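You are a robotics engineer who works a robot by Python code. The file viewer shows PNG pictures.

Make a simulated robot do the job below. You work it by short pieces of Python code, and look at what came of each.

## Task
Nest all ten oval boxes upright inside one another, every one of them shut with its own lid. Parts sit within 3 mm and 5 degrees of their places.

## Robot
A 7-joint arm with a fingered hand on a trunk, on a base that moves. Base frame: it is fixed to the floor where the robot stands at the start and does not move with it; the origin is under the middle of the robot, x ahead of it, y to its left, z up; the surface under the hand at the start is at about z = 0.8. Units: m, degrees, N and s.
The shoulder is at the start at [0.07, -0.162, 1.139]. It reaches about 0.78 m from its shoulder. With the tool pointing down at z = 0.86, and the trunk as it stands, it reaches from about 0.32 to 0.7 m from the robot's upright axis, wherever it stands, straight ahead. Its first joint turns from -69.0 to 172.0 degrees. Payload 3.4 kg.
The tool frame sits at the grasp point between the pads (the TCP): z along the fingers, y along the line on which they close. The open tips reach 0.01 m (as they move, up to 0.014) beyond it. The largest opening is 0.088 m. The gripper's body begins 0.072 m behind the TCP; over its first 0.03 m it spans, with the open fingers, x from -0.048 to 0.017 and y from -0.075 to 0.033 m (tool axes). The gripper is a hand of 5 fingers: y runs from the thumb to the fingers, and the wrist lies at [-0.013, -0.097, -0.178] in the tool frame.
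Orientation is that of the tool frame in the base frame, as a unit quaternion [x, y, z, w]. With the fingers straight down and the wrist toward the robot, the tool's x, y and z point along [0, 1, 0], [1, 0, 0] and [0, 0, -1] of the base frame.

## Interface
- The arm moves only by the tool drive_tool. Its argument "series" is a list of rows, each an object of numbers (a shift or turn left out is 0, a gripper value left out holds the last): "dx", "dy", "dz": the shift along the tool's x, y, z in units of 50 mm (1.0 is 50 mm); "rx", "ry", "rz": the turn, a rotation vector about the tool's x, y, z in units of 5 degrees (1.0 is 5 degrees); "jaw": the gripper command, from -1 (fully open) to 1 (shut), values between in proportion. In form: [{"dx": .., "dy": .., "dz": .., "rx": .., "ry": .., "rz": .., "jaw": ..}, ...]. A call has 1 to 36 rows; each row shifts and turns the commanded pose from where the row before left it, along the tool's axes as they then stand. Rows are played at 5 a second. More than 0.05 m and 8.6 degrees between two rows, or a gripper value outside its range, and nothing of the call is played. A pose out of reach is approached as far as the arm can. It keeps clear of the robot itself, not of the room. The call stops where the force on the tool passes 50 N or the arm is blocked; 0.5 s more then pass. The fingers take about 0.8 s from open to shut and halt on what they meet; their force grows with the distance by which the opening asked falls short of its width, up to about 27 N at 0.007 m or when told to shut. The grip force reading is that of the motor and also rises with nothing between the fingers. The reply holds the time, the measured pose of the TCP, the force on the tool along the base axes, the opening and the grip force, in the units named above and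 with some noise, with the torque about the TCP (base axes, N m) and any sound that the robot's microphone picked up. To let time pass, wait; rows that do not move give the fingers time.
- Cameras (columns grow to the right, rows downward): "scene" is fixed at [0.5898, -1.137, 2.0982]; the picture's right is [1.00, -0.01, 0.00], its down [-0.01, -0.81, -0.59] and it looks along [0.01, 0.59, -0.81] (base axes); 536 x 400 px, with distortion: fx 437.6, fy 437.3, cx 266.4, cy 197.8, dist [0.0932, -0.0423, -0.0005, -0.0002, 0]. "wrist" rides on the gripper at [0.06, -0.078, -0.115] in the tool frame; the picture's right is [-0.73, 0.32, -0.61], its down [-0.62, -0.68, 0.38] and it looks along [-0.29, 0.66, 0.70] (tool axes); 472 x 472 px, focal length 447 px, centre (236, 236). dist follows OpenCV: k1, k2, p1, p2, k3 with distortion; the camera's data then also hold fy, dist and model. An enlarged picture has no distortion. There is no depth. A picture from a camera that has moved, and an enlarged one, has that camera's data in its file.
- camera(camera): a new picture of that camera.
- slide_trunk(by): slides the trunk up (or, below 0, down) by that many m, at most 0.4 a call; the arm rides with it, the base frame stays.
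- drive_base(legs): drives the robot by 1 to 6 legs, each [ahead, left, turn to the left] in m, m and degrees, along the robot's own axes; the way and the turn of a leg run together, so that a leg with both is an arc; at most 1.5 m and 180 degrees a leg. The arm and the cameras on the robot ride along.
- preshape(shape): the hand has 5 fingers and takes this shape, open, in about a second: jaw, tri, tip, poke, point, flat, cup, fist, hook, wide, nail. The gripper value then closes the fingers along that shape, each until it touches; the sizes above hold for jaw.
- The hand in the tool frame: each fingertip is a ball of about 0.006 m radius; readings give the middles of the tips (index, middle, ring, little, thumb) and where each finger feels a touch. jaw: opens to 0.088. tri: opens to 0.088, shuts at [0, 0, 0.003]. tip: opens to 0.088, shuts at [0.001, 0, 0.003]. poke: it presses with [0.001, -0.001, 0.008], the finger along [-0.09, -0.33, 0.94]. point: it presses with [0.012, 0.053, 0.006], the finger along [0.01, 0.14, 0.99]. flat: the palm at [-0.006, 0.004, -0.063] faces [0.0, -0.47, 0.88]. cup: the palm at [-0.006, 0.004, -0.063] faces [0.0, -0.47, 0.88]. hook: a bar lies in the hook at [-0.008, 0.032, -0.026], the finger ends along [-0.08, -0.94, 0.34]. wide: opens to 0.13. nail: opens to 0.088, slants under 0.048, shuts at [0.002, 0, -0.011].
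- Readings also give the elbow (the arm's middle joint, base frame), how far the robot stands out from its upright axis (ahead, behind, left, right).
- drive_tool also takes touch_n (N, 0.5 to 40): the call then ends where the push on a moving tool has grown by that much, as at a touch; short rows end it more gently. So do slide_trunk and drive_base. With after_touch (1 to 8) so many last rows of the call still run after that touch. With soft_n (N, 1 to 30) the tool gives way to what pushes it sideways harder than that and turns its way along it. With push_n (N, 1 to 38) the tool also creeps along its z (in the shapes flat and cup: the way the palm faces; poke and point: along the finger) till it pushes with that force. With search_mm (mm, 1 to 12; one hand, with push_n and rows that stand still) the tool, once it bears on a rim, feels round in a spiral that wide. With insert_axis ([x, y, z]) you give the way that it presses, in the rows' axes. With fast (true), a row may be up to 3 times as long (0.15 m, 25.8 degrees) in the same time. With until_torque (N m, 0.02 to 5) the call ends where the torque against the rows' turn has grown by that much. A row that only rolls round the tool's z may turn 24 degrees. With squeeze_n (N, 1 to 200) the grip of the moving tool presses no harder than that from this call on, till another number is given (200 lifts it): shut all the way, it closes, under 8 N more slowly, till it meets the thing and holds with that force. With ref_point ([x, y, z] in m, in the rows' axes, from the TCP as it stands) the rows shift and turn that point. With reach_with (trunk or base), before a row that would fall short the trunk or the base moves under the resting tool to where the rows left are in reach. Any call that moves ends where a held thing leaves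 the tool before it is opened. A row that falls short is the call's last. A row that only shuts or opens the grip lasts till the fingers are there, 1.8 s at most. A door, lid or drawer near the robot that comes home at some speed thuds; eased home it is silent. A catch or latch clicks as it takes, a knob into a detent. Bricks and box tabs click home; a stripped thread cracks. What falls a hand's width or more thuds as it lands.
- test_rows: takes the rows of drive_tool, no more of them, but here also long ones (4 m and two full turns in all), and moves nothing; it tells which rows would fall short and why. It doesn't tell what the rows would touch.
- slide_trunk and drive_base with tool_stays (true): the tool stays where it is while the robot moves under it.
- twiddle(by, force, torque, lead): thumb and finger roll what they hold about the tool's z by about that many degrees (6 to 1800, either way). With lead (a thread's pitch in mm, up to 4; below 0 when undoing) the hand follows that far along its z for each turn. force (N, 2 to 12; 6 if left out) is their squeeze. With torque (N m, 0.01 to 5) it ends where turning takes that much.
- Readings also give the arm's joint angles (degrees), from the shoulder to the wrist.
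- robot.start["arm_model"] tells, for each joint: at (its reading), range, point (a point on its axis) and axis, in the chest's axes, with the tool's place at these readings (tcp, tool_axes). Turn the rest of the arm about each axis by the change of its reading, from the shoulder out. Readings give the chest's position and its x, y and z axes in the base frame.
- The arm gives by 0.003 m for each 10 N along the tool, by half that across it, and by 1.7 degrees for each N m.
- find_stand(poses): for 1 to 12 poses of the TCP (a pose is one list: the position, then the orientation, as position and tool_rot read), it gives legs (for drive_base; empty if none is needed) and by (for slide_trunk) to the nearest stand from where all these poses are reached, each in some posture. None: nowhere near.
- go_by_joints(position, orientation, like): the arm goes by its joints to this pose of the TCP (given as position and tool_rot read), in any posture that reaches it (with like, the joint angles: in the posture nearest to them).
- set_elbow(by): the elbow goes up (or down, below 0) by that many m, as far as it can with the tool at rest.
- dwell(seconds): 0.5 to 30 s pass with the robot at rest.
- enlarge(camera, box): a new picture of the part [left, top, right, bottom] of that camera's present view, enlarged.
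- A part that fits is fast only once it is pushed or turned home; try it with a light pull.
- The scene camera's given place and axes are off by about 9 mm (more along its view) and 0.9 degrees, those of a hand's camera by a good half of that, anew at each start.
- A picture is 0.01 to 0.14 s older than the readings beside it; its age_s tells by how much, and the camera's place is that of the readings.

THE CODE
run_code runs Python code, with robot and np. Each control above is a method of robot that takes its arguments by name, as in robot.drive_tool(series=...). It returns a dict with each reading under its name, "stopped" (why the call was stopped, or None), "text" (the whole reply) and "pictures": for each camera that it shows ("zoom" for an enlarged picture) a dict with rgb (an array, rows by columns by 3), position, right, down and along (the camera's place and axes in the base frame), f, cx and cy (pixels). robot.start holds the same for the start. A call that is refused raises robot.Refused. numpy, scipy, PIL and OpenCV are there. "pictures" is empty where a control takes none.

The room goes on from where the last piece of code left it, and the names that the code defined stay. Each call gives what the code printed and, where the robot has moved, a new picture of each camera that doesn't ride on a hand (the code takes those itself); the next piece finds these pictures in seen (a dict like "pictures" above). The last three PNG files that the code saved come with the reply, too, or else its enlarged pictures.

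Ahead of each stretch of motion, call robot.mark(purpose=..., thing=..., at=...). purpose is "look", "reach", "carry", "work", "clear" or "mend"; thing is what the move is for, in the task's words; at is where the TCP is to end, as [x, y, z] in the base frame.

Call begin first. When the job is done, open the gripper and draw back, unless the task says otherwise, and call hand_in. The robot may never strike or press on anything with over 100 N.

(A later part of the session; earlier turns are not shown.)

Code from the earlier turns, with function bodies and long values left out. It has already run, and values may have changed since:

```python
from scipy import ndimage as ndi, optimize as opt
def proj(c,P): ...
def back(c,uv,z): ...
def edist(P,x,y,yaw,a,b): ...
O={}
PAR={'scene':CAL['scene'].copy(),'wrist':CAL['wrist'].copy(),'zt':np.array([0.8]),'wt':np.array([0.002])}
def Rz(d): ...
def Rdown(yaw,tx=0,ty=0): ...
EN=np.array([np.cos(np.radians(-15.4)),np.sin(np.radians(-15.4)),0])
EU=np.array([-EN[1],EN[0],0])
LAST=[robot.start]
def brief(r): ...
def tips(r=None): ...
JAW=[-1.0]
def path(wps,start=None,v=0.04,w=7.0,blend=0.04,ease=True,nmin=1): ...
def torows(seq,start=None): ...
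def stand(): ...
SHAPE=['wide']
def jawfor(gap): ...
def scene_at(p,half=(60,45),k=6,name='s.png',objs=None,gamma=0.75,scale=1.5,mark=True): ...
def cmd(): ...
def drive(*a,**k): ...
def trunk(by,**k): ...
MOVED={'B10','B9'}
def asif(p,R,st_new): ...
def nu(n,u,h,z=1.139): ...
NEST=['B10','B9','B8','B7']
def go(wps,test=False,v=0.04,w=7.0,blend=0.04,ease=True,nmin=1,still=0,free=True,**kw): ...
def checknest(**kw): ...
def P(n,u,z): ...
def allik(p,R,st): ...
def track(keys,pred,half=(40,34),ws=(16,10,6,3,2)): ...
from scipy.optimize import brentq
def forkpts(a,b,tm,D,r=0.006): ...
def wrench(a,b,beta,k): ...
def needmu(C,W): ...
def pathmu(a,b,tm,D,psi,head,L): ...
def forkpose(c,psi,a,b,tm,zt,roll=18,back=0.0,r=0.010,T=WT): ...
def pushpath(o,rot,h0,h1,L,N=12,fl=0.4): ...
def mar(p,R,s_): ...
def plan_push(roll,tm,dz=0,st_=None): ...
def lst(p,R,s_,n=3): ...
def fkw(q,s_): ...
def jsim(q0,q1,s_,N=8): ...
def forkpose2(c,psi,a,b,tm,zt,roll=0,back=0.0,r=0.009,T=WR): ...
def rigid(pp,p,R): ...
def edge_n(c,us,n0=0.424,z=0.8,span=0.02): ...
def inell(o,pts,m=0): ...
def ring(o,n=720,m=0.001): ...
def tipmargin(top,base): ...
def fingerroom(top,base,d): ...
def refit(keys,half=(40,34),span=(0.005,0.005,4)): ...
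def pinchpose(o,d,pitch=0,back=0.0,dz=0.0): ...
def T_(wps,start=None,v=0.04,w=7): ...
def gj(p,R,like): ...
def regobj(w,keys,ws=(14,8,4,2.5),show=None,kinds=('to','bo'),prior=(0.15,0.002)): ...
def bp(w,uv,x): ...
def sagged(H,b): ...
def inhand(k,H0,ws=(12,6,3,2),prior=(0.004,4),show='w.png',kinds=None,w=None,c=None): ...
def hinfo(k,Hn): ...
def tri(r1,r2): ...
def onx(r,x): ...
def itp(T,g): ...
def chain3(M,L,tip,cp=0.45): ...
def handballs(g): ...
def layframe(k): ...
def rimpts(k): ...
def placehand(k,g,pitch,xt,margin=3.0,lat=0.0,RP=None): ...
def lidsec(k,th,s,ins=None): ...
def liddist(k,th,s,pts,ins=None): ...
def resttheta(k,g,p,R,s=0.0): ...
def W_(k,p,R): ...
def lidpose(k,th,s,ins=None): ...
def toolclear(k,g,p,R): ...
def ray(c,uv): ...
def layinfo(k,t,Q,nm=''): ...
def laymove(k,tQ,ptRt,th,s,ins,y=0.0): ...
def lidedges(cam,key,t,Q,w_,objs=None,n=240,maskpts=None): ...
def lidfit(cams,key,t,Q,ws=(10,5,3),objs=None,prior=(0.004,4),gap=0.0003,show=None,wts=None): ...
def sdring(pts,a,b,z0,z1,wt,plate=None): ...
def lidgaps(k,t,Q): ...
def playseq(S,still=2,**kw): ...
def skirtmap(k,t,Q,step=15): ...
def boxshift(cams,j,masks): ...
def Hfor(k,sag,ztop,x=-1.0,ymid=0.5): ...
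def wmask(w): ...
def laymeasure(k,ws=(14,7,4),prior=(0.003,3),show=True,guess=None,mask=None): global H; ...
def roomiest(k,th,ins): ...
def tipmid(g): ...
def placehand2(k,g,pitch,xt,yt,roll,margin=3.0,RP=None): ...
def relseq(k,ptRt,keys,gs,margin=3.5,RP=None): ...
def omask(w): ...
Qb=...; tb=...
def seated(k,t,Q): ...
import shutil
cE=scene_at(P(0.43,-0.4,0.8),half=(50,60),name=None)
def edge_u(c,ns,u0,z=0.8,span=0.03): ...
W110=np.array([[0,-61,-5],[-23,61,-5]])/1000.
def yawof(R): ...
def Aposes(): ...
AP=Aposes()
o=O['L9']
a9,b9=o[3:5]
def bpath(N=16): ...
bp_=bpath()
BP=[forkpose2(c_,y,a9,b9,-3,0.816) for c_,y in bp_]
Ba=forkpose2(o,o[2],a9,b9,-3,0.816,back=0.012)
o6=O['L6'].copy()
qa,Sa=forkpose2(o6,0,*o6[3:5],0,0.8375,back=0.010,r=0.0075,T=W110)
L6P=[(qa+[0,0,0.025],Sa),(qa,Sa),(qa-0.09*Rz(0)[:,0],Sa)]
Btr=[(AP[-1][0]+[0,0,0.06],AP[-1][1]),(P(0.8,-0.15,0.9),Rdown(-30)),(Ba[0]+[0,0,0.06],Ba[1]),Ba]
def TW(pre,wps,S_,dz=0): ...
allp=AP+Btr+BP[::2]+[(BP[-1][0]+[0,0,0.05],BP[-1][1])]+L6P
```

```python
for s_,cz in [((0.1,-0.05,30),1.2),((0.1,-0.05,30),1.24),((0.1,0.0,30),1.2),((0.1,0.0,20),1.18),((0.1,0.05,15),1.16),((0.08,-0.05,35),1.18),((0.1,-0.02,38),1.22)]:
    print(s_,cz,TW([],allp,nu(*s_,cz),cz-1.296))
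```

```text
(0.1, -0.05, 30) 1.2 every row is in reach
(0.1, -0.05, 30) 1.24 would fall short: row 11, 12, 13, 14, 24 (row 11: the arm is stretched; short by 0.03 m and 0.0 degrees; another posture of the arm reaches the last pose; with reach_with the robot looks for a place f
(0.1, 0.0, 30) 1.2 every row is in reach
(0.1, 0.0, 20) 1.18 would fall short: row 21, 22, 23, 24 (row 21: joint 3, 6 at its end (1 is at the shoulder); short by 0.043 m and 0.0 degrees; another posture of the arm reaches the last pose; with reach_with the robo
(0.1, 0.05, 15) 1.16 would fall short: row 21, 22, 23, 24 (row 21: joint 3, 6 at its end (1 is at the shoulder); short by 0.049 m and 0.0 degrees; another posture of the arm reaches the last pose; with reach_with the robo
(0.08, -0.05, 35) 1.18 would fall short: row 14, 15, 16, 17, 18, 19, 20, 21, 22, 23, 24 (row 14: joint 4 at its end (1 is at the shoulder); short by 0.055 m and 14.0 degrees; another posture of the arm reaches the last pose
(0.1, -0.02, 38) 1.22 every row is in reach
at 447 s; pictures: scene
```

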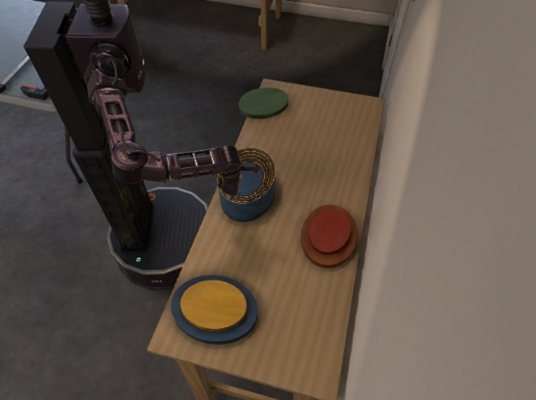

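```python
S_=nu(0.11,-0.02,30,1.2)
print(TW([],allp,S_,-0.096))
ph,Rh=asif(AP[0][0]+[0,0,0.096+0.02],AP[0][1],S_)
robot.mark(purpose='reach',thing='lid 10 with lid 7 on it',at=[float(x) for x in AP[1][0]])
t=T_([(ph,Rh)]); print(t)
if 'every' in t[1]:
    r=go([(ph,Rh,-1.0)],v=0.045,w=8)
    r=drive(*S_[:3])
    r=trunk(-0.096)
    r=brief(robot.preshape(shape='wide')); SHAPE[0]='wide'; JAW[0]=-1
    print(TW([],allp,stand(),0))
    c=checknest()
```

```text
every row is in reach
(12, 'every row is in reach')
t 450.1 stop None p [0.2122, -0.5959, 0.9774] yaw -95.6 zaxis [ 0. -0. -1.] F [-0.9, 0.0, -0.5] T [0.01, 0.0, -0.01] gap 0.0826 ff 0.1
   q [43.6, 109.4, -98.8, 87.5, -126.5, 36.5, -69.1] base [0.0675, 0.091, 0.1] chest [0.0651, 0.0857, 1.2981] {"joints allow a turn about the tool's z of": [60.0, -100.0]}
   rows 13 err mm [-0.1 -0.6 -1.6] deg [ 0.    0.   -0.05]
t 452.3 stop None p [0.5697, -0.5662, 0.9774] yaw -65.8 zaxis [ 0.  0. -1.] F [-0.3, 0.9, 0.8] T [0.0, 0.0, 0.0] gap 0.0826 ff 0.1
   q [43.6, 109.4, -98.8, 87.4, -126.3, 36.4, -69.3] base [0.1019, -0.0433, 29.9] chest [0.1035, -0.0472, 1.2972] 
t 454.2 stop None p [0.5692, -0.5656, 0.8809] yaw -65.8 zaxis [ 0.    -0.002 -1.   ] F [0.4, 0.1, 0.4] T [-0.02, 0.0, 0.05] gap 0.0826 ff 0.0
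   q [43.5, 109.4, -98.8, 87.4, -126.4, 36.3, -69.0] base [0.1019, -0.0434, 29.9] chest [0.1016, -0.0457, 1.2022] 
t 455.1 stop None p [0.5693, -0.5659, 0.8805] yaw -65.8 zaxis [ 0.    -0.002 -1.   ] F [0.3, -0.5, -1.0] T [-0.01, 0.01, 0.02] gap 0.1195 ff 0.1
   q [43.4, 109.4, -98.8, 87.3, -126.4, 36.2, -69.1] base [0.1019, -0.0434, 29.9] chest [0.1018, -0.0458, 1.2022] 
every row is in reach
[360, 361, 361, 361, 361] L5 along 0.6 far -2.2 mm yaw -0.4 ztop 0.8856 inl 169 / 169
B10 abs 0.0 0.0 yaw -0.1
B9 abs -1.2 -0.6 yaw -0.4  rel -1.3 -0.7 |1.4| yaw -0.3
B8 abs 0.0 0.1 yaw -3.3  rel 1.2 0.8 |1.5| yaw -2.9
B7 abs 0.6 -1.8 yaw -3.0  rel 0.6 -1.9 |2.0| yaw 0.3
B6 abs -0.3 -0.6 yaw -2.3  rel -0.9 1.2 |1.5| yaw 0.6
L5 abs 0.6 -2.2 yaw -0.4  rel 0.9 -1.6 |1.8| yaw 1.9
at 455 s; pictures: scene, s.png
```

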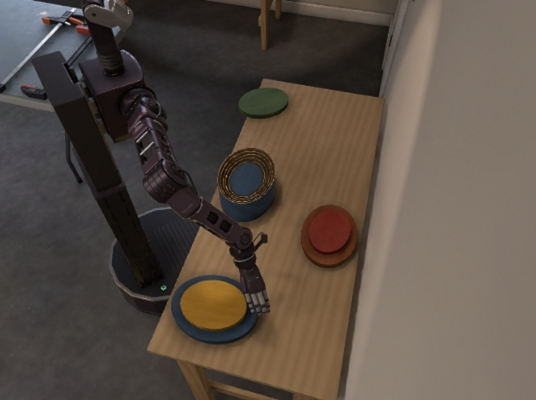

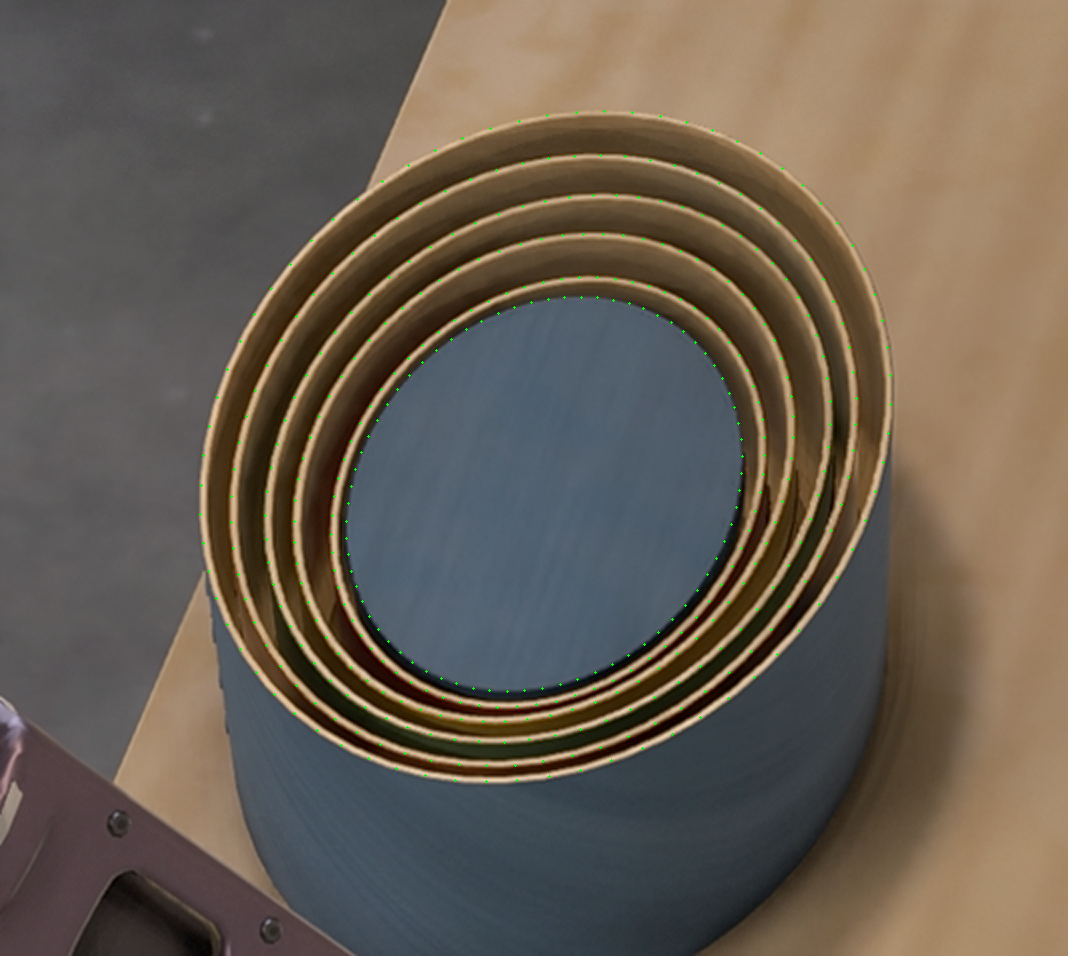

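```python
up=np.array([0,0,1.])
r=go([(AP[1][0]+0.001*up,AP[1][1])],v=0.025,still=1); print(np.round(tips()[:,2],3),r['finger_gap'],r.get('touch'))
if not r['stopped'] and r['finger_gap']>0.125:
    robot.mark(purpose='work',thing='lid 10 with lid 7 on it: slide to the table edge',at=[float(x) for x in AP[2][0]])
    r=go([(AP[2][0]+0.001*up,AP[2][1])],v=0.010,still=2); print(r.get('touch'))
    d=P(0.515,-0.497,0)[:2]-O['L10'][:2]
    for k in('L7','L10'): O[k][:2]+=d
    c=refit(['L7','L10'],half=(52,40),span=(0.008,0.008,6))
```

```text
t 457.5 stop None p [0.5699, -0.5666, 0.8055] yaw -65.8 zaxis [ 0.    -0.002 -1.   ] F [0.2, 0.4, 0.8] T [-0.01, 0.01, 0.01] gap 0.1301 ff 0.1
   q [42.0, 97.1, -109.5, 76.8, -134.8, 28.5, -53.3] base [0.1019, -0.0434, 29.9] chest [0.1019, -0.0458, 1.2022] {"joints allow a turn about the tool's z of": [70.0, -20.0]}
   rows 7 err mm [2.  1.3 1.5] deg [-0.11 -0.02 -0.14]
[0.819 0.816 0.819 0.838 0.818] 0.1301 None
t 460.3 stop None p [0.4843, -0.6019, 0.8044] yaw -65.8 zaxis [ 0.    -0.002 -1.   ] F [1.1, 0.7, -0.2] T [0.02, 0.02, -0.02] gap 0.1297 ff 0.0
   q [49.5, 103.4, -128.9, 82.2, -160.2, 21.9, -27.6] base [0.1019, -0.0434, 29.9] chest [0.1016, -0.0459, 1.2023] {'mean force': [0.45, 0.39, 0.03], 'touch': [None, None, None, None, [-0.0077, -0.0508, -0.0217]], "joints allow a turn about the tool's z of": [90.0, 0.0]}
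   rows 14 err mm [-0.6  0.   0.4] deg [-0.11 -0.02 -0.14]
[None, None, None, None, [-0.0077, -0.0508, -0.0217]]
L7 score 68.6/180 along -514.1 far -35.2 yaw -87.8 ztop 0.8464
L7 score 68.2/180 along -513.8 far -35.3 yaw -86.8 ztop 0.8464
L7 score 67.8/180 along -513.9 far -34.4 yaw -86.2 ztop 0.8464
== L7 n 0.5216 u -0.4982 yaw 169.7; off plan 6.8 -1.4 mm 0.3 deg
L10 score 51.9/180 along -519.1 far -40.1 yaw 88.9 ztop 0.8250
L10 score 51.7/180 along -518.9 far -40.2 yaw 89.4 ztop 0.8250
L10 score 51.2/180 along -519.1 far -40.7 yaw 87.9 ztop 0.8250
== L10 n 0.5156 u -0.5034 yaw 164.7; off plan 0.6 -6.4 mm 0.3 deg
at 460 s; pictures: scene, s.png
```

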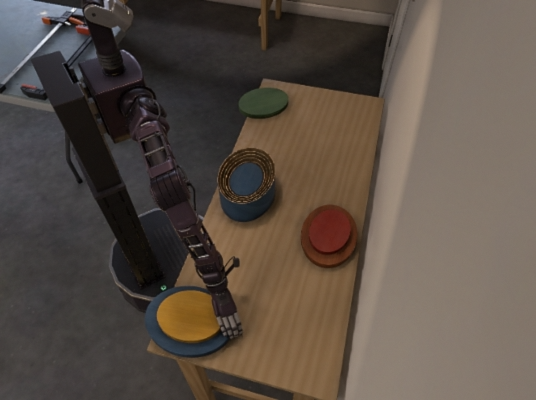

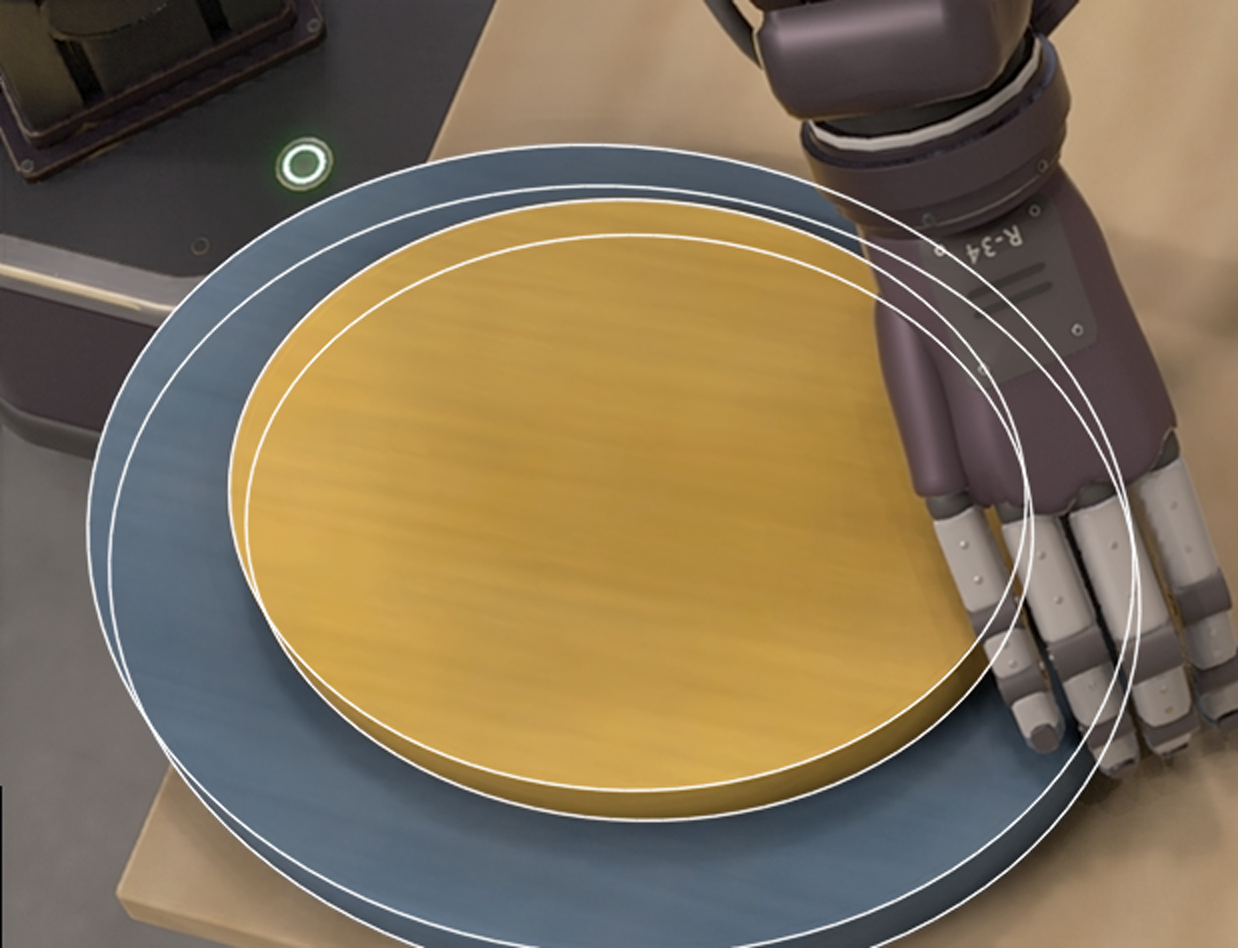

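```python
def topplan(top,base,h=None,dd=0.027,room=0.0062):
    h=top[2]%180+(180 if np.cos(np.radians(top[2]%180-190))<0 else 0) if h is None else h
    def f(L):
        o=top.copy(); o[:2]+=L*Rz(h)[:2,0]; o[2]=h-180+(top[2]-h+90)%180-90; return o
    L=brentq(lambda L:fingerroom(f(L),base,dd)-room,0.03,0.13); print('slide %.1f mm at %.1f, tip margin %.1f'%(L*1e3,h,tipmargin(f(L),base)*1e3),'edge room %.1f'%(fingerroom(f(L),None,dd)*1e3)); return L,h
L7s,h7=topplan(O['L7'],O['L10'],h=167)
o7=O['L7']; ps7=o7[2]-180
qa,Sa=forkpose2(o7,ps7,*o7[3:5],3,0.8385,back=0.010,r=0.0075,T=W110); qb,_=forkpose2(o7,ps7,*o7[3:5],3,0.8385,r=0.0075,T=W110); print(yawof(Sa))
pc,Rc=cmd()
w1=[(pc+0.055*up+0.004*EN,Rc,-1.0),(qa+0.025*up,Sa,jawfor(0.110)),(qa,Sa)]; tgt=qb+(L7s-0.004)*Rz(h7)[:,0]
print(T_(w1+[(tgt,Sa)],v=0.02,w=5))
```

```text
slide 79.8 mm at 167.0, tip margin 19.8 edge room 48.5
-85.81905399749168
(13, 'every row is in reach')
at 460 s; pictures: scene
```

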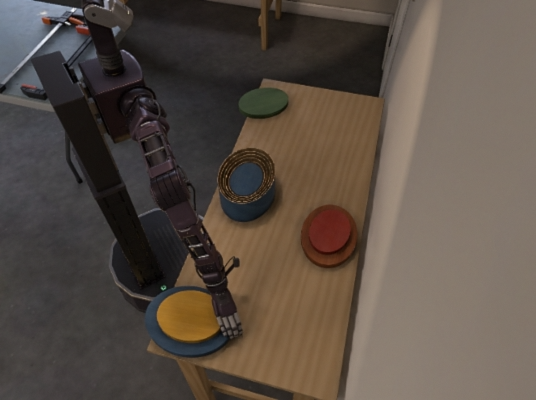

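```python
robot.mark(purpose='reach',thing='lid 7',at=[float(x) for x in qa])
qa2=qa-0.004*Rz(h7)[:,0]
r=go([w1[0],(qa2+0.025*up,Sa,jawfor(0.110)),(qa2,Sa)],v=0.022,w=5,blend=0.015,still=1); print(np.round(tips()[:,2],4),r['fingertips'],r.get('touch'))
if not r['stopped'] and not r.get('touch') and tips()[:,2].min()>0.8335:
    tgt=qb+(L7s-0.010)*Rz(h7)[:,0]
    robot.mark(purpose='work',thing='lid 7: slide it to overhang',at=[float(x) for x in tgt])
    r=go([(tgt,Sa)],v=0.010,still=2); print(r.get('touch'))
    O['L7'][:2]+=(L7s-0.006)*Rz(h7)[:2,0]
    c=refit(['L7','L10'],half=(60,42),span=(0.007,0.007,5))
    o=O['L7'].copy(); o[2]-=180; print('room %.1f tip margin %.1f'%(fingerroom(o,O['L10'],0.027)*1e3,tipmargin(o,O['L10'])*1e3))
```

```text
t 463.1 stop None p [0.469, -0.6284, 0.8348] yaw -85.6 zaxis [-0.002 -0.    -1.   ] F [0.1, -0.4, 0.3] T [0.0, 0.01, -0.03] gap 0.1104 ff 0.1
   q [27.9, 104.2, -110.8, 80.0, -125.6, 22.9, -40.1] base [0.1019, -0.0434, 29.9] chest [0.1017, -0.0459, 1.2023] {"joints allow a turn about the tool's z of": [70.0, -70.0]}
   rows 11 err mm [1.  1.8 1.3] deg [-0.    0.11  0.18]
[0.8394 0.8373 0.8411 0.858  0.8392] [[0.0054, 0.0595, -0.0046], [-0.0085, 0.0606, -0.0025], [-0.0229, 0.0607, -0.0063], [-0.0357, 0.0577, -0.0231], [0.0005, -0.0611, -0.0044]] None
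t 465.8 stop None p [0.3857, -0.6127, 0.8324] yaw -85.8 zaxis [-0.002  0.002 -1.   ] F [0.3, 0.9, 0.8] T [-0.03, 0.0, -0.05] gap 0.1104 ff 0.1
   q [42.0, 111.9, -129.4, 94.1, -155.3, 26.9, -15.5] base [0.1019, -0.0434, 29.9] chest [0.1014, -0.0459, 1.2023] {'mean force': [0.24, -0.3, 0.15], 'touch': [None, None, None, None, [-0.0049, -0.0527, -0.0149]], "joints allow a turn about the tool's z of": [110.0, -10.0]}
   rows 13 err mm [-0.5 -0.2 -1.1] deg [0.11 0.12 0.06]
[None, None, None, None, [-0.0049, -0.0527, -0.0149]]
L7 score 61.8/180 along -517.8 far -103.5 yaw -87.1 ztop 0.8464
L7 score 61.8/180 along -517.8 far -103.5 yaw -87.1 ztop 0.8464
L7 score 60.6/180 along -518.0 far -103.2 yaw -88.4 ztop 0.8464
== L7 n 0.4526 u -0.5038 yaw 168.2; off plan 4.7 -2.5 mm -1.5 deg
L10 score 46.8/130 along -519.2 far -40.4 yaw 89.7 ztop 0.8250
L10 score 46.8/130 along -519.2 far -40.4 yaw 89.7 ztop 0.8250
L10 score 46.8/130 along -519.2 far -40.4 yaw 89.7 ztop 0.8250
== L10 n 0.5154 u -0.5036 yaw 165.1; off plan -0.3 -0.2 mm 0.4 deg
room -4.3 tip margin 35.8
at 466 s; pictures: scene, s.png
```

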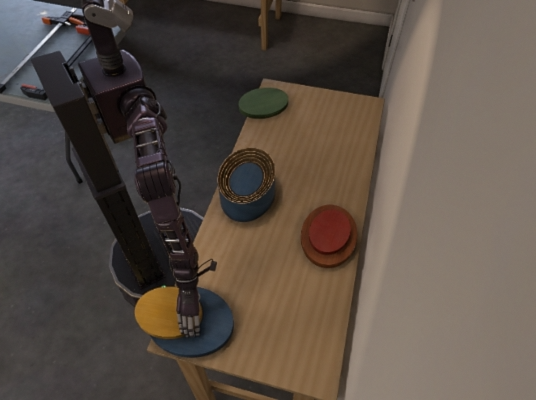

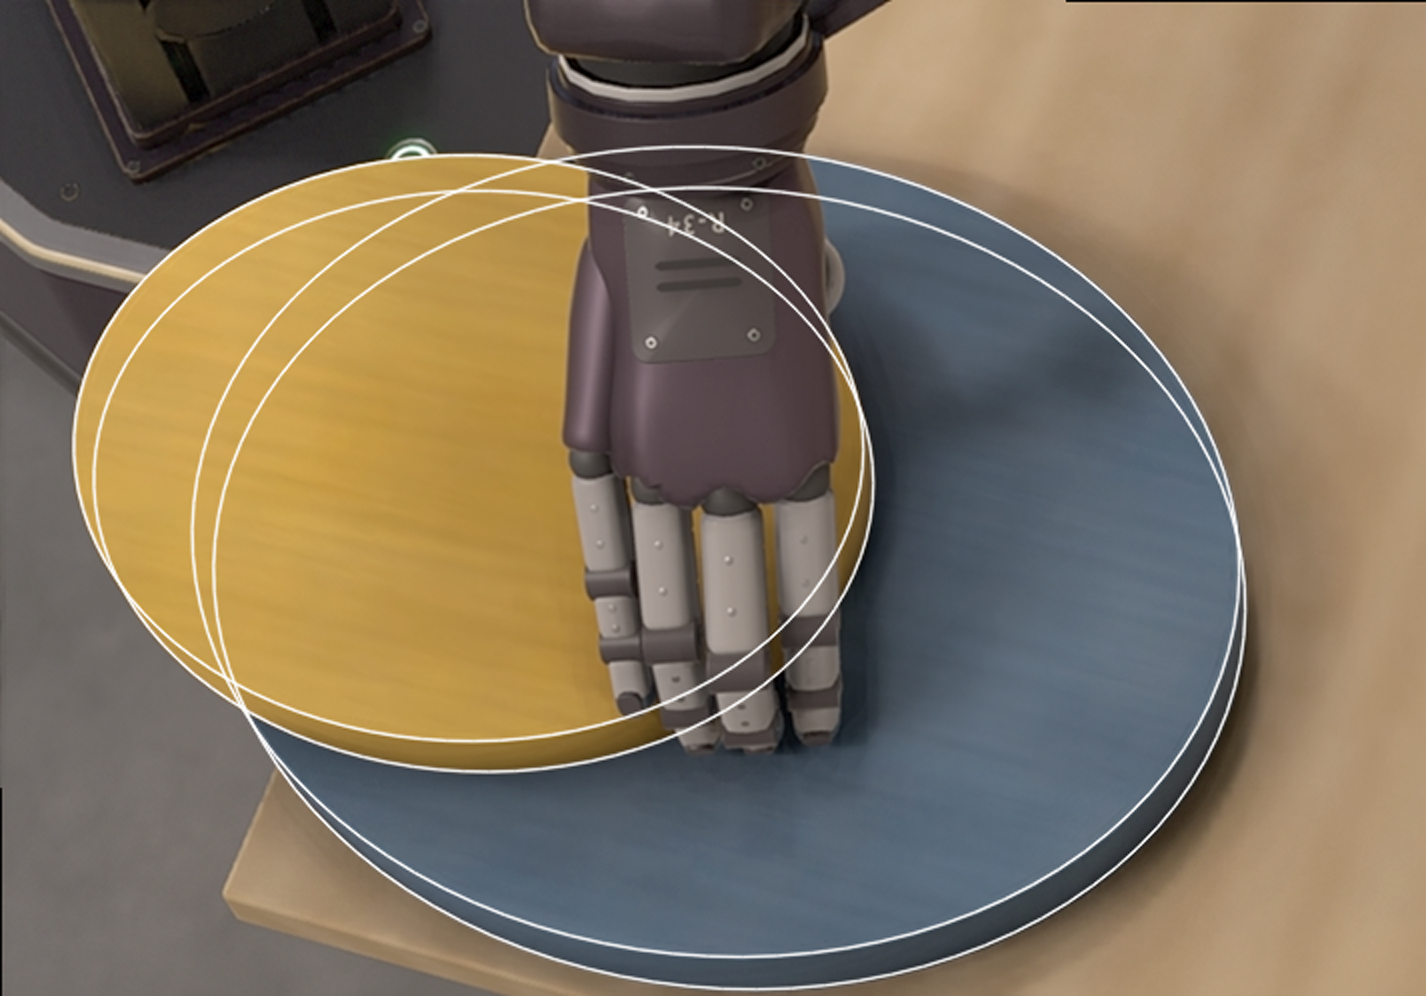

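```python
pc,Rc=cmd(); p1=pc+0.0100*Rz(167)[:,0]
Ba=forkpose2(O['L9'],O['L9'][2],a9,b9,-3,0.8165,back=0.013)
w2=[(p1+0.055*up+0.006*EN,Rc),(P(0.74,-0.24,0.895),Rdown(-45),-1.0),(Ba[0]+0.065*up,Ba[1]),Ba]
t=T_([(p1,Rc)]+w2); print(t)
if 'every' in t[1]:
    robot.mark(purpose='work',thing='lid 7: slide it to overhang',at=[float(x) for x in p1])
    r=go([(p1,Rc)],nmin=2,still=0)
    robot.mark(purpose='reach',thing='lid 9 with lid 6 on it',at=[float(x) for x in Ba[0]])
    r=go(w2,v=0.04,w=7,blend=0.04,still=1); print(np.round(tips()[:,2],3),np.round(tips()@EN,3),r['finger_gap'],r.get('touch'))
    O['L7'][:2]+=0.010*Rz(167)[:2,0]
    c=refit(['L7','L10'],half=(60,42),span=(0.003,0.003,3))
    o=O['L7'].copy(); o[2]-=180; print('room %.1f tip margin %.1f'%(fingerroom(o,O['L10'],0.027)*1e3,tipmargin(o,O['L10'])*1e3))
    c=scene_at(np.r_[O['L9'][:2],0.83],half=(50,45),name='s.png',objs={k:O[k] for k in('L6','L9')},scale=1.5)
```

```text
(19, 'every row is in reach')
t 466.6 stop None p [0.375, -0.6113, 0.8344] yaw -85.6 zaxis [-0.002 -0.    -1.   ] F [-0.2, 0.5, 0.6] T [0.0, -0.04, -0.03] gap 0.1104 ff 0.1
   q [43.8, 113.1, -131.4, 95.7, -157.9, 27.9, -14.1] base [0.1019, -0.0434, 29.9] chest [0.1013, -0.0459, 1.2023] {"joints allow a turn about the tool's z of": [110.0, -80.0]}
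   rows 2 err mm [-1.1 -0.9  1.6] deg [-0.08  0.04  0.14]
t 471.9 stop None p [0.8502, -0.2079, 0.8067] yaw -10.3 zaxis [-0.002  0.009 -1.   ] F [0.0, -0.6, 0.3] T [0.02, -0.01, -0.03] gap 0.1292 ff 0.0
   q [47.2, 47.2, -46.0, 40.0, -137.2, 42.9, -142.7] base [0.1019, -0.0434, 29.9] chest [0.1023, -0.0444, 1.2024] {"joints allow a turn about the tool's z of": [30.0, -10.0]}
   rows 22 err mm [ 1.3 -0.6  3.2] deg [ 0.5   0.12 -0.09]
[0.819 0.818 0.82  0.837 0.819] [0.944 0.946 0.949 0.943 0.804] 0.1292 None
L7 score 77.8/180 along -517.6 far -114.7 yaw -87.1 ztop 0.8464
L7 score 77.7/180 along -517.6 far -114.6 yaw -86.7 ztop 0.8464
L7 score 77.6/180 along -517.8 far -114.9 yaw -88.0 ztop 0.8464
== L7 n 0.4417 u -0.5040 yaw 168.1; off plan -0.9 0.2 mm -0.1 deg
L10 score 51.8/128 along -519.1 far -40.6 yaw 89.7 ztop 0.8250
L10 score 51.8/128 along -519.1 far -40.6 yaw 89.7 ztop 0.8250
L10 score 51.8/128 along -519.1 far -40.6 yaw 89.7 ztop 0.8250
== L10 n 0.5154 u -0.5036 yaw 165.0; off plan 0.0 0.1 mm -0.2 deg
room 6.5 tip margin 20.3
at 472 s; pictures: scene, s.png
```

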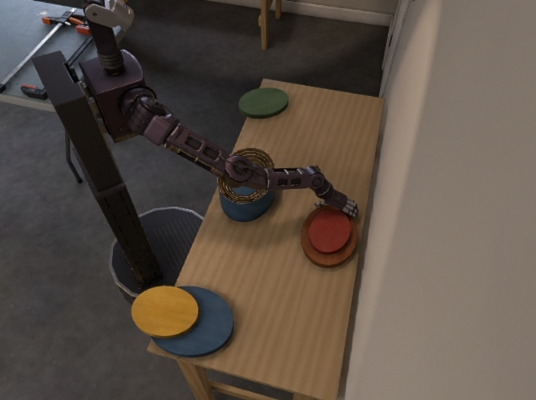

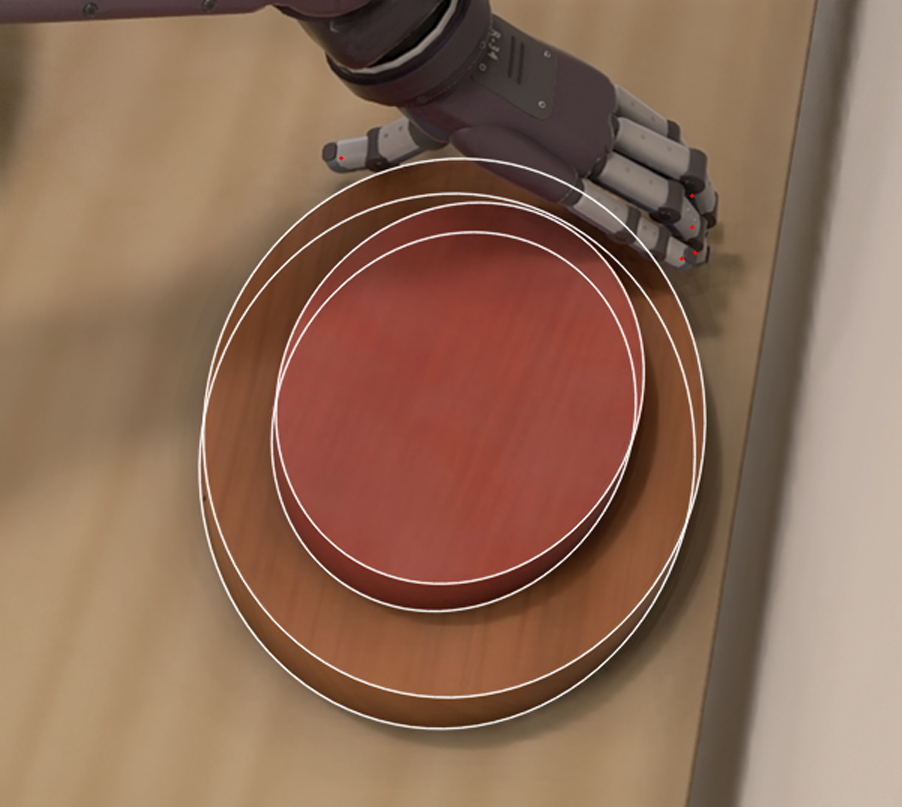

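```python
BP=[forkpose2(c_,y,a9,b9,-3,0.816) for c_,y in bp_]
robot.mark(purpose='work',thing='lid 9 with lid 6 on it: slide to the table edge',at=[float(x) for x in BP[-1][0]])
good={k:O[k].copy() for k in O}
r=go(BP[:9],v=0.012,w=3.5,blend=0.01,still=2); print(np.round(tips()[:,2],3),r.get('touch'))
def carry(keys,pred):
    b=O[keys[-1]].copy()
    for k in keys: O[k][:2]=pred[:2]+(Rz(pred[2]-b[2])@np.r_[O[k][:2]-b[:2],0])[:2]; O[k][2]+=pred[2]-b[2]
carry(['L6','L9'],np.r_[bp_[8][0],bp_[8][1]+12])
c=refit(['L6','L9'],half=(48,42),span=(0.014,0.014,14))
```

```text
t 476.9 stop None p [0.7255, -0.3922, 0.8042] yaw -67.6 zaxis [ 0.004  0.001 -1.   ] F [-0.2, -0.4, -0.2] T [-0.01, 0.02, 0.02] gap 0.1293 ff 0.0
   q [22.2, 69.0, -41.4, 65.9, -141.8, 69.6, -77.2] base [0.1019, -0.0434, 29.9] chest [0.1019, -0.0449, 1.2024] {'mean force': [0.41, 0.34, 0.46], 'touch': [None, None, None, None, [-0.0052, -0.0486, -0.0229]], "joints allow a turn about the tool's z of": [40.0, -60.0]}
   rows 24 err mm [-0.1 -0.8  1.2] deg [ 0.04 -0.22  0.08]
[0.817 0.816 0.818 0.835 0.816] [None, None, None, None, [-0.0052, -0.0486, -0.0229]]
L6 score 31.4/180 along -273.4 far 172.2 yaw -52.6 ztop 0.8444
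L6 score 28.3/180 along -269.7 far 162.4 yaw -67.3 ztop 0.8444
L6 score 27.6/180 along -269.7 far 176.9 yaw -64.4 ztop 0.8444
== L6 n 0.7221 u -0.2533 yaw 25.8; off plan 9.8 -13.6 mm 5.4 deg
L9 score 30.2/180 along -271.6 far 178.5 yaw -51.9 ztop 0.8242
L9 score 25.0/180 along -245.1 far 168.9 yaw -43.3 ztop 0.8242
L9 score 24.1/180 along -245.7 far 165.7 yaw -42.7 ztop 0.8242
== L9 n 0.7285 u -0.2507 yaw 24.7; off plan 16.2 -11.0 mm -4.3 deg
at 477 s; pictures: scene, s.png
```

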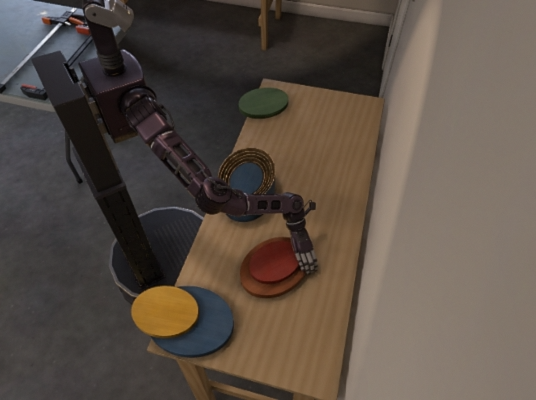

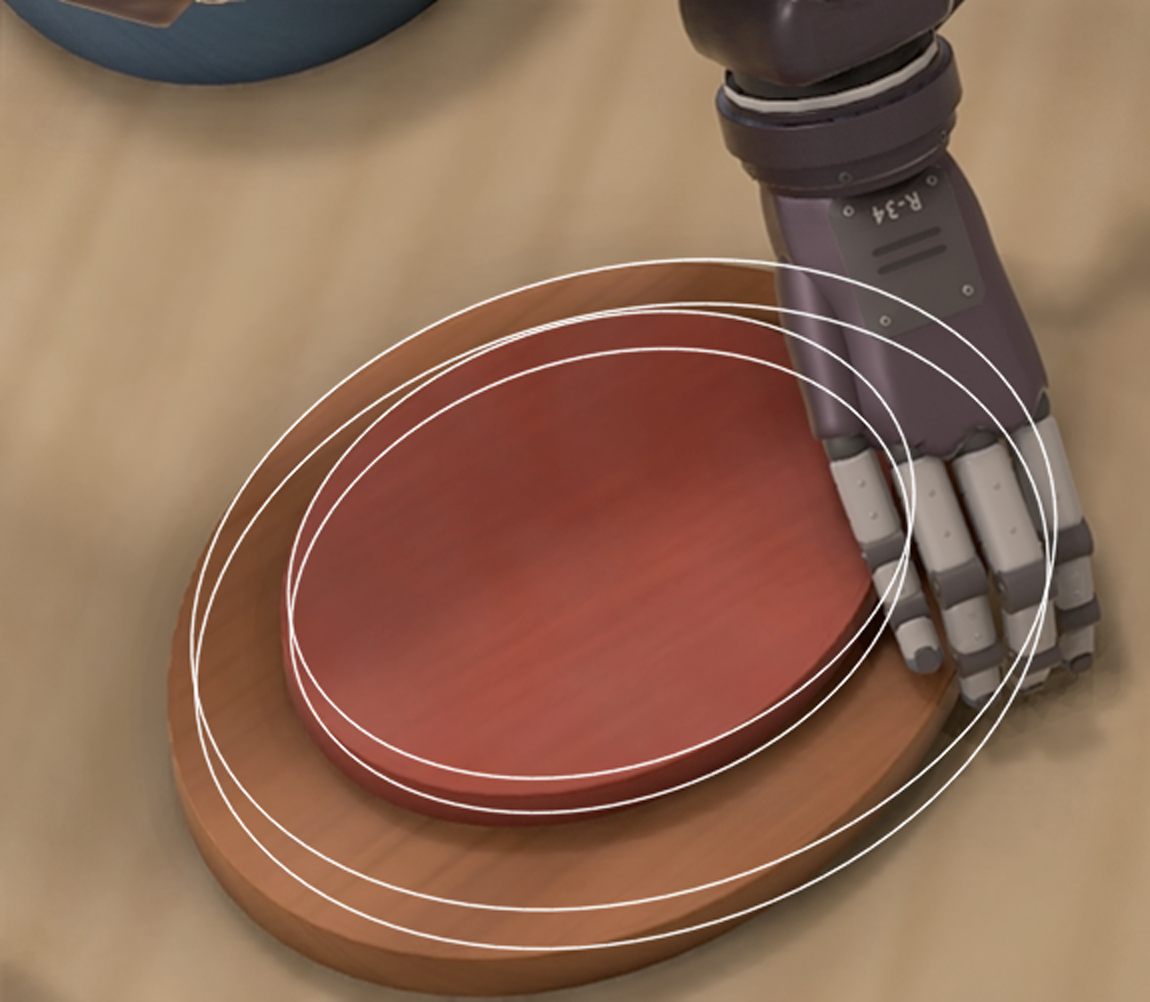

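```python
def handfit(k,c,pts,wd):
    uv=np.array(pts,float)*c['rgb'].shape[1]/wd; Pq=back(c,uv,O[k][6]); o=O[k]
    s=opt.least_squares(lambda p:edist(Pq,p[0],p[1],p[2],o[3],o[4]),o[:3],x_scale=[.01,.01,5]); O[k][:3]=s.x; print(k,np.round(s.fun*1e3,1))
handfit('L9',c,[(168,700),(200,830),(330,925),(480,958),(640,920),(800,830),(930,700),(700,265),(500,305),(330,410),(215,530)],1150)
handfit('L6',c,[(283,600),(330,735),(480,792),(650,762),(800,670),(680,313),(500,340),(350,450)],1150)
c=refit(['L6','L9'],half=(48,42),span=(0.003,0.003,3))
```

```text
L9 [-0.8  1.1 -1.1  0.4 -2.6 -4.2 -2.3 -0.7 -3.  -4.4 -1. ]
L6 [-1.1  0.6 -0.2 -1.4 -0.7 -1.3  0.4 -0.8]
L6 score 60.3/180 along -277.1 far 168.6 yaw -43.4 ztop 0.8444
L6 score 60.3/180 along -277.1 far 168.6 yaw -43.4 ztop 0.8444
L6 score 60.3/180 along -277.1 far 168.6 yaw -43.4 ztop 0.8444
== L6 n 0.7188 u -0.2565 yaw 32.5; off plan 0.6 -0.0 mm -0.9 deg
L9 score 60.8/180 along -281.1 far 168.8 yaw -37.2 ztop 0.8242
L9 score 60.8/180 along -281.1 far 168.8 yaw -37.2 ztop 0.8242
L9 score 60.8/180 along -281.1 far 168.7 yaw -37.1 ztop 0.8242
== L9 n 0.7188 u -0.2607 yaw 38.5; off plan -0.2 0.2 mm 0.9 deg
at 477 s; pictures: s.png
```

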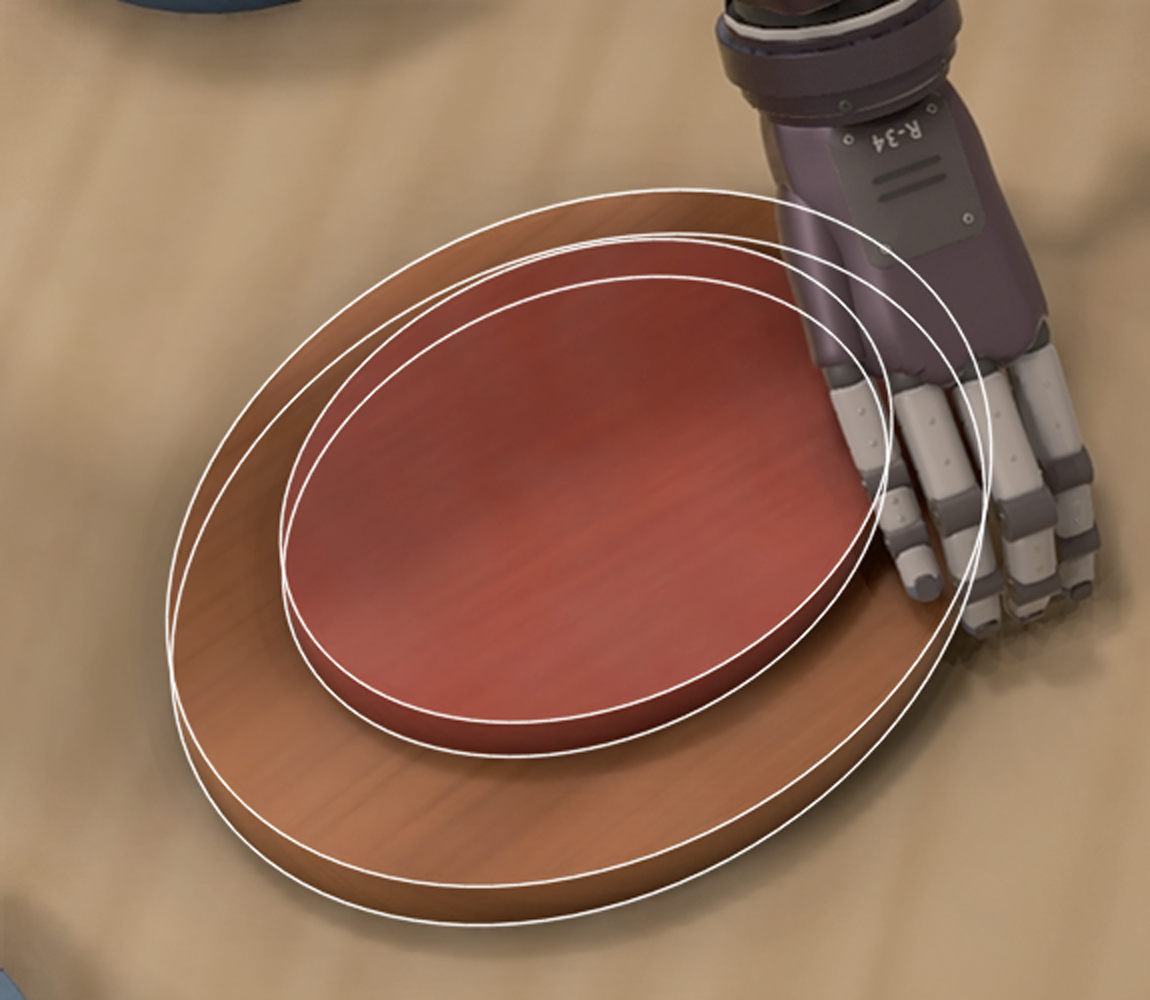

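```python
pc,Rc=cmd()
pp2=pushpath(O['L9'],-24,163,157,0.15,N=8,fl=0.3); print([(round(float(c_@EN[:2]),3),round(float(c_@EU[:2]),3),round(y)) for c_,y in pp2])
w2=rigid(pp2,pc,Rc); t=T_(w2); print(t)
if 'every' in t[1]:
    good={k:O[k].copy() for k in O}
    r=go(w2,v=0.012,w=3.5,blend=0.01,still=2); print(np.round(tips()[:,2],3),r.get('touch'))
    carry(['L6','L9'],np.r_[pp2[-1][0]-0.003*EU[:2],pp2[-1][1]+5]); O['L6'][:2]+=0.003*EN[:2]
    c=refit(['L6','L9'],half=(48,42),span=(0.008,0.008,7))
```

```text
[(0.719, -0.261, 39), (0.7, -0.26, 35), (0.681, -0.259, 31), (0.663, -0.258, 28), (0.644, -0.257, 25), (0.625, -0.255, 22), (0.607, -0.253, 19), (0.588, -0.251, 17), (0.569, -0.249, 15)]
(4, 'every row is in reach')
t 480.6 stop None p [0.5959, -0.3869, 0.8027] yaw -91.8 zaxis [ 0.004 -0.002 -1.   ] F [-0.5, -0.6, 0.8] T [0.03, 0.0, -0.02] gap 0.1293 ff 0.0
   q [3.2, 82.8, -42.2, 94.2, -129.2, 80.6, -35.5] base [0.1019, -0.0434, 29.9] chest [0.1027, -0.0441, 1.2029] {'mean force': [0.35, -0.26, 0.34], 'touch': [None, None, [-0.0276, 0.0659, -0.0227], None, None], "joints allow a turn about the tool's z of": [0.0, -50.0]}
   rows 15 err mm [-0.4 -0.5 -1.1] deg [-0.08 -0.08 -0.18]
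[0.815 0.814 0.817 0.833 0.814] [None, None, [-0.0276, 0.0659, -0.0227], None, None]
L6 score 35.4/180 along -271.7 far 17.1 yaw -58.2 ztop 0.8444
L6 score 35.2/180 along -271.6 far 17.5 yaw -58.1 ztop 0.8444
L6 score 34.5/180 along -271.0 far 18.4 yaw -56.9 ztop 0.8444
== L6 n 0.5675 u -0.2556 yaw 17.2; off plan -6.2 -7.9 mm 3.7 deg
L9 score 57.5/180 along -273.3 far 21.7 yaw -46.4 ztop 0.8242
L9 score 57.5/180 along -273.3 far 21.7 yaw -46.4 ztop 0.8242
L9 score 57.5/180 along -273.3 far 21.7 yaw -46.4 ztop 0.8242
== L9 n 0.5717 u -0.2565 yaw 29.7; off plan 2.3 -4.8 mm 10.2 deg
at 481 s; pictures: scene, s.png
```

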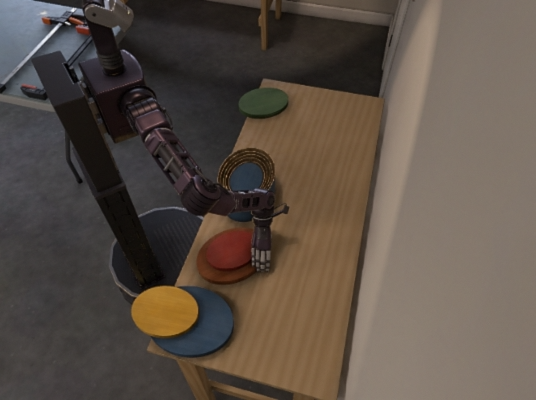

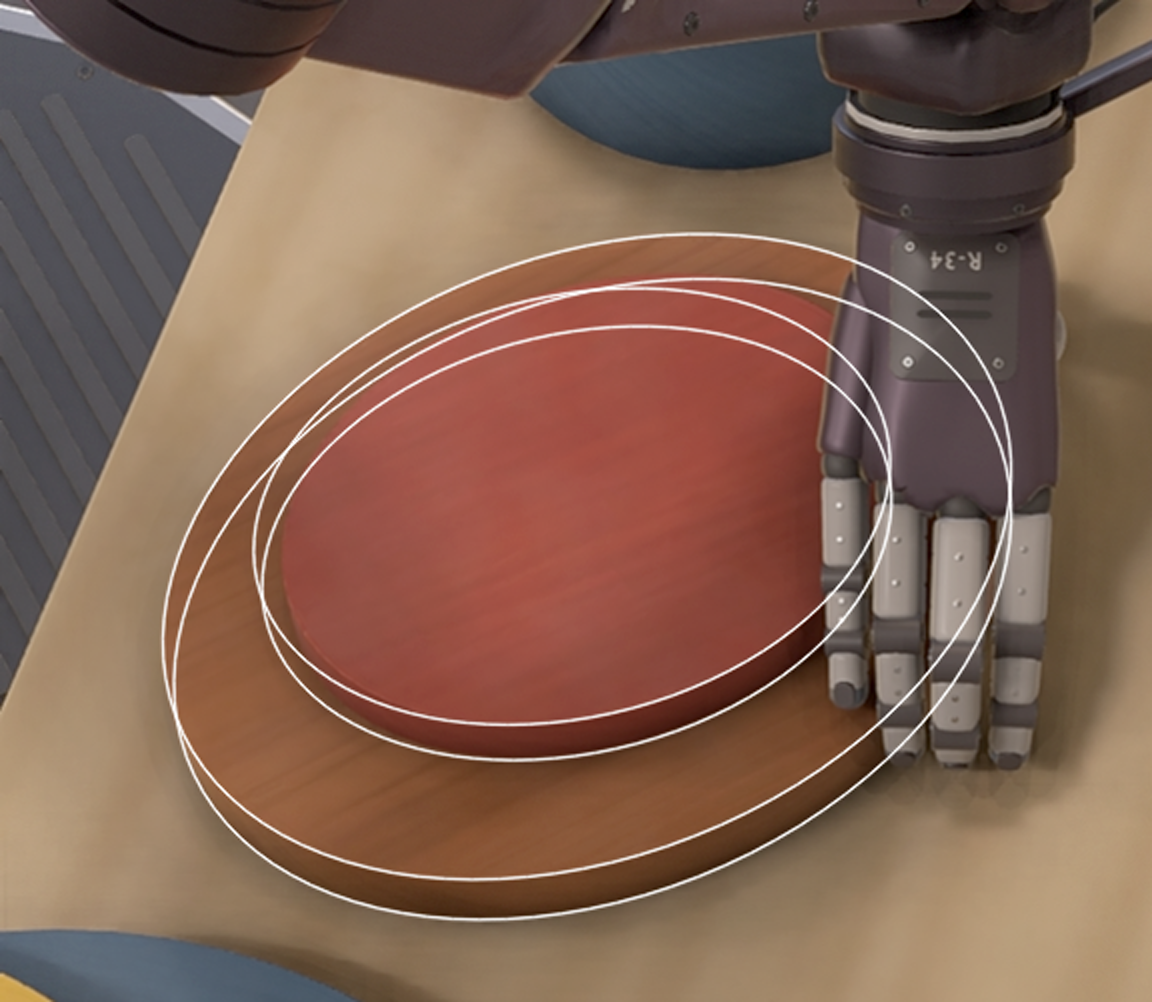

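```python
handfit('L6',c,[(283,560),(320,670),(420,715),(520,724),(680,690),(800,615),(680,277),(500,315),(350,405)],1152)
c=refit(['L6','L9'],half=(48,42),span=(0.002,0.002,2))
pc,Rc=cmd()
for rot in(-10,-5,0):
    pp3=pushpath(O['L9'],rot,161,161,0.099,N=5,fl=0.3); w3=rigid(pp3,pc,Rc); print(rot,T_(w3,v=0.012))
print(LAST[0]['elbow'])
```

```text
L6 [-1.5  1.4 -0.6 -1.1 -0.7 -1.3 -0.8 -2.   0.4]
L6 score 47.6/180 along -268.6 far 22.4 yaw -50.3 ztop 0.8444
L6 score 47.6/180 along -268.6 far 22.4 yaw -50.3 ztop 0.8444
L6 score 47.6/180 along -268.6 far 22.4 yaw -50.3 ztop 0.8444
== L6 n 0.5726 u -0.2517 yaw 25.5; off plan 0.7 1.2 mm -0.9 deg
L9 score 57.4/180 along -273.3 far 21.8 yaw -46.3 ztop 0.8242
L9 score 57.4/180 along -273.3 far 21.7 yaw -46.4 ztop 0.8242
L9 score 57.4/180 along -273.3 far 21.7 yaw -46.4 ztop 0.8242
== L9 n 0.5716 u -0.2565 yaw 29.9; off plan -0.1 -0.0 mm 0.2 deg
-10 (8, 'every row is in reach')
-5 (8, 'every row is in reach')
0 (9, 'every row is in reach')
[0.4156, -0.3991, 1.1457]
at 481 s; pictures: scene, s.png
```

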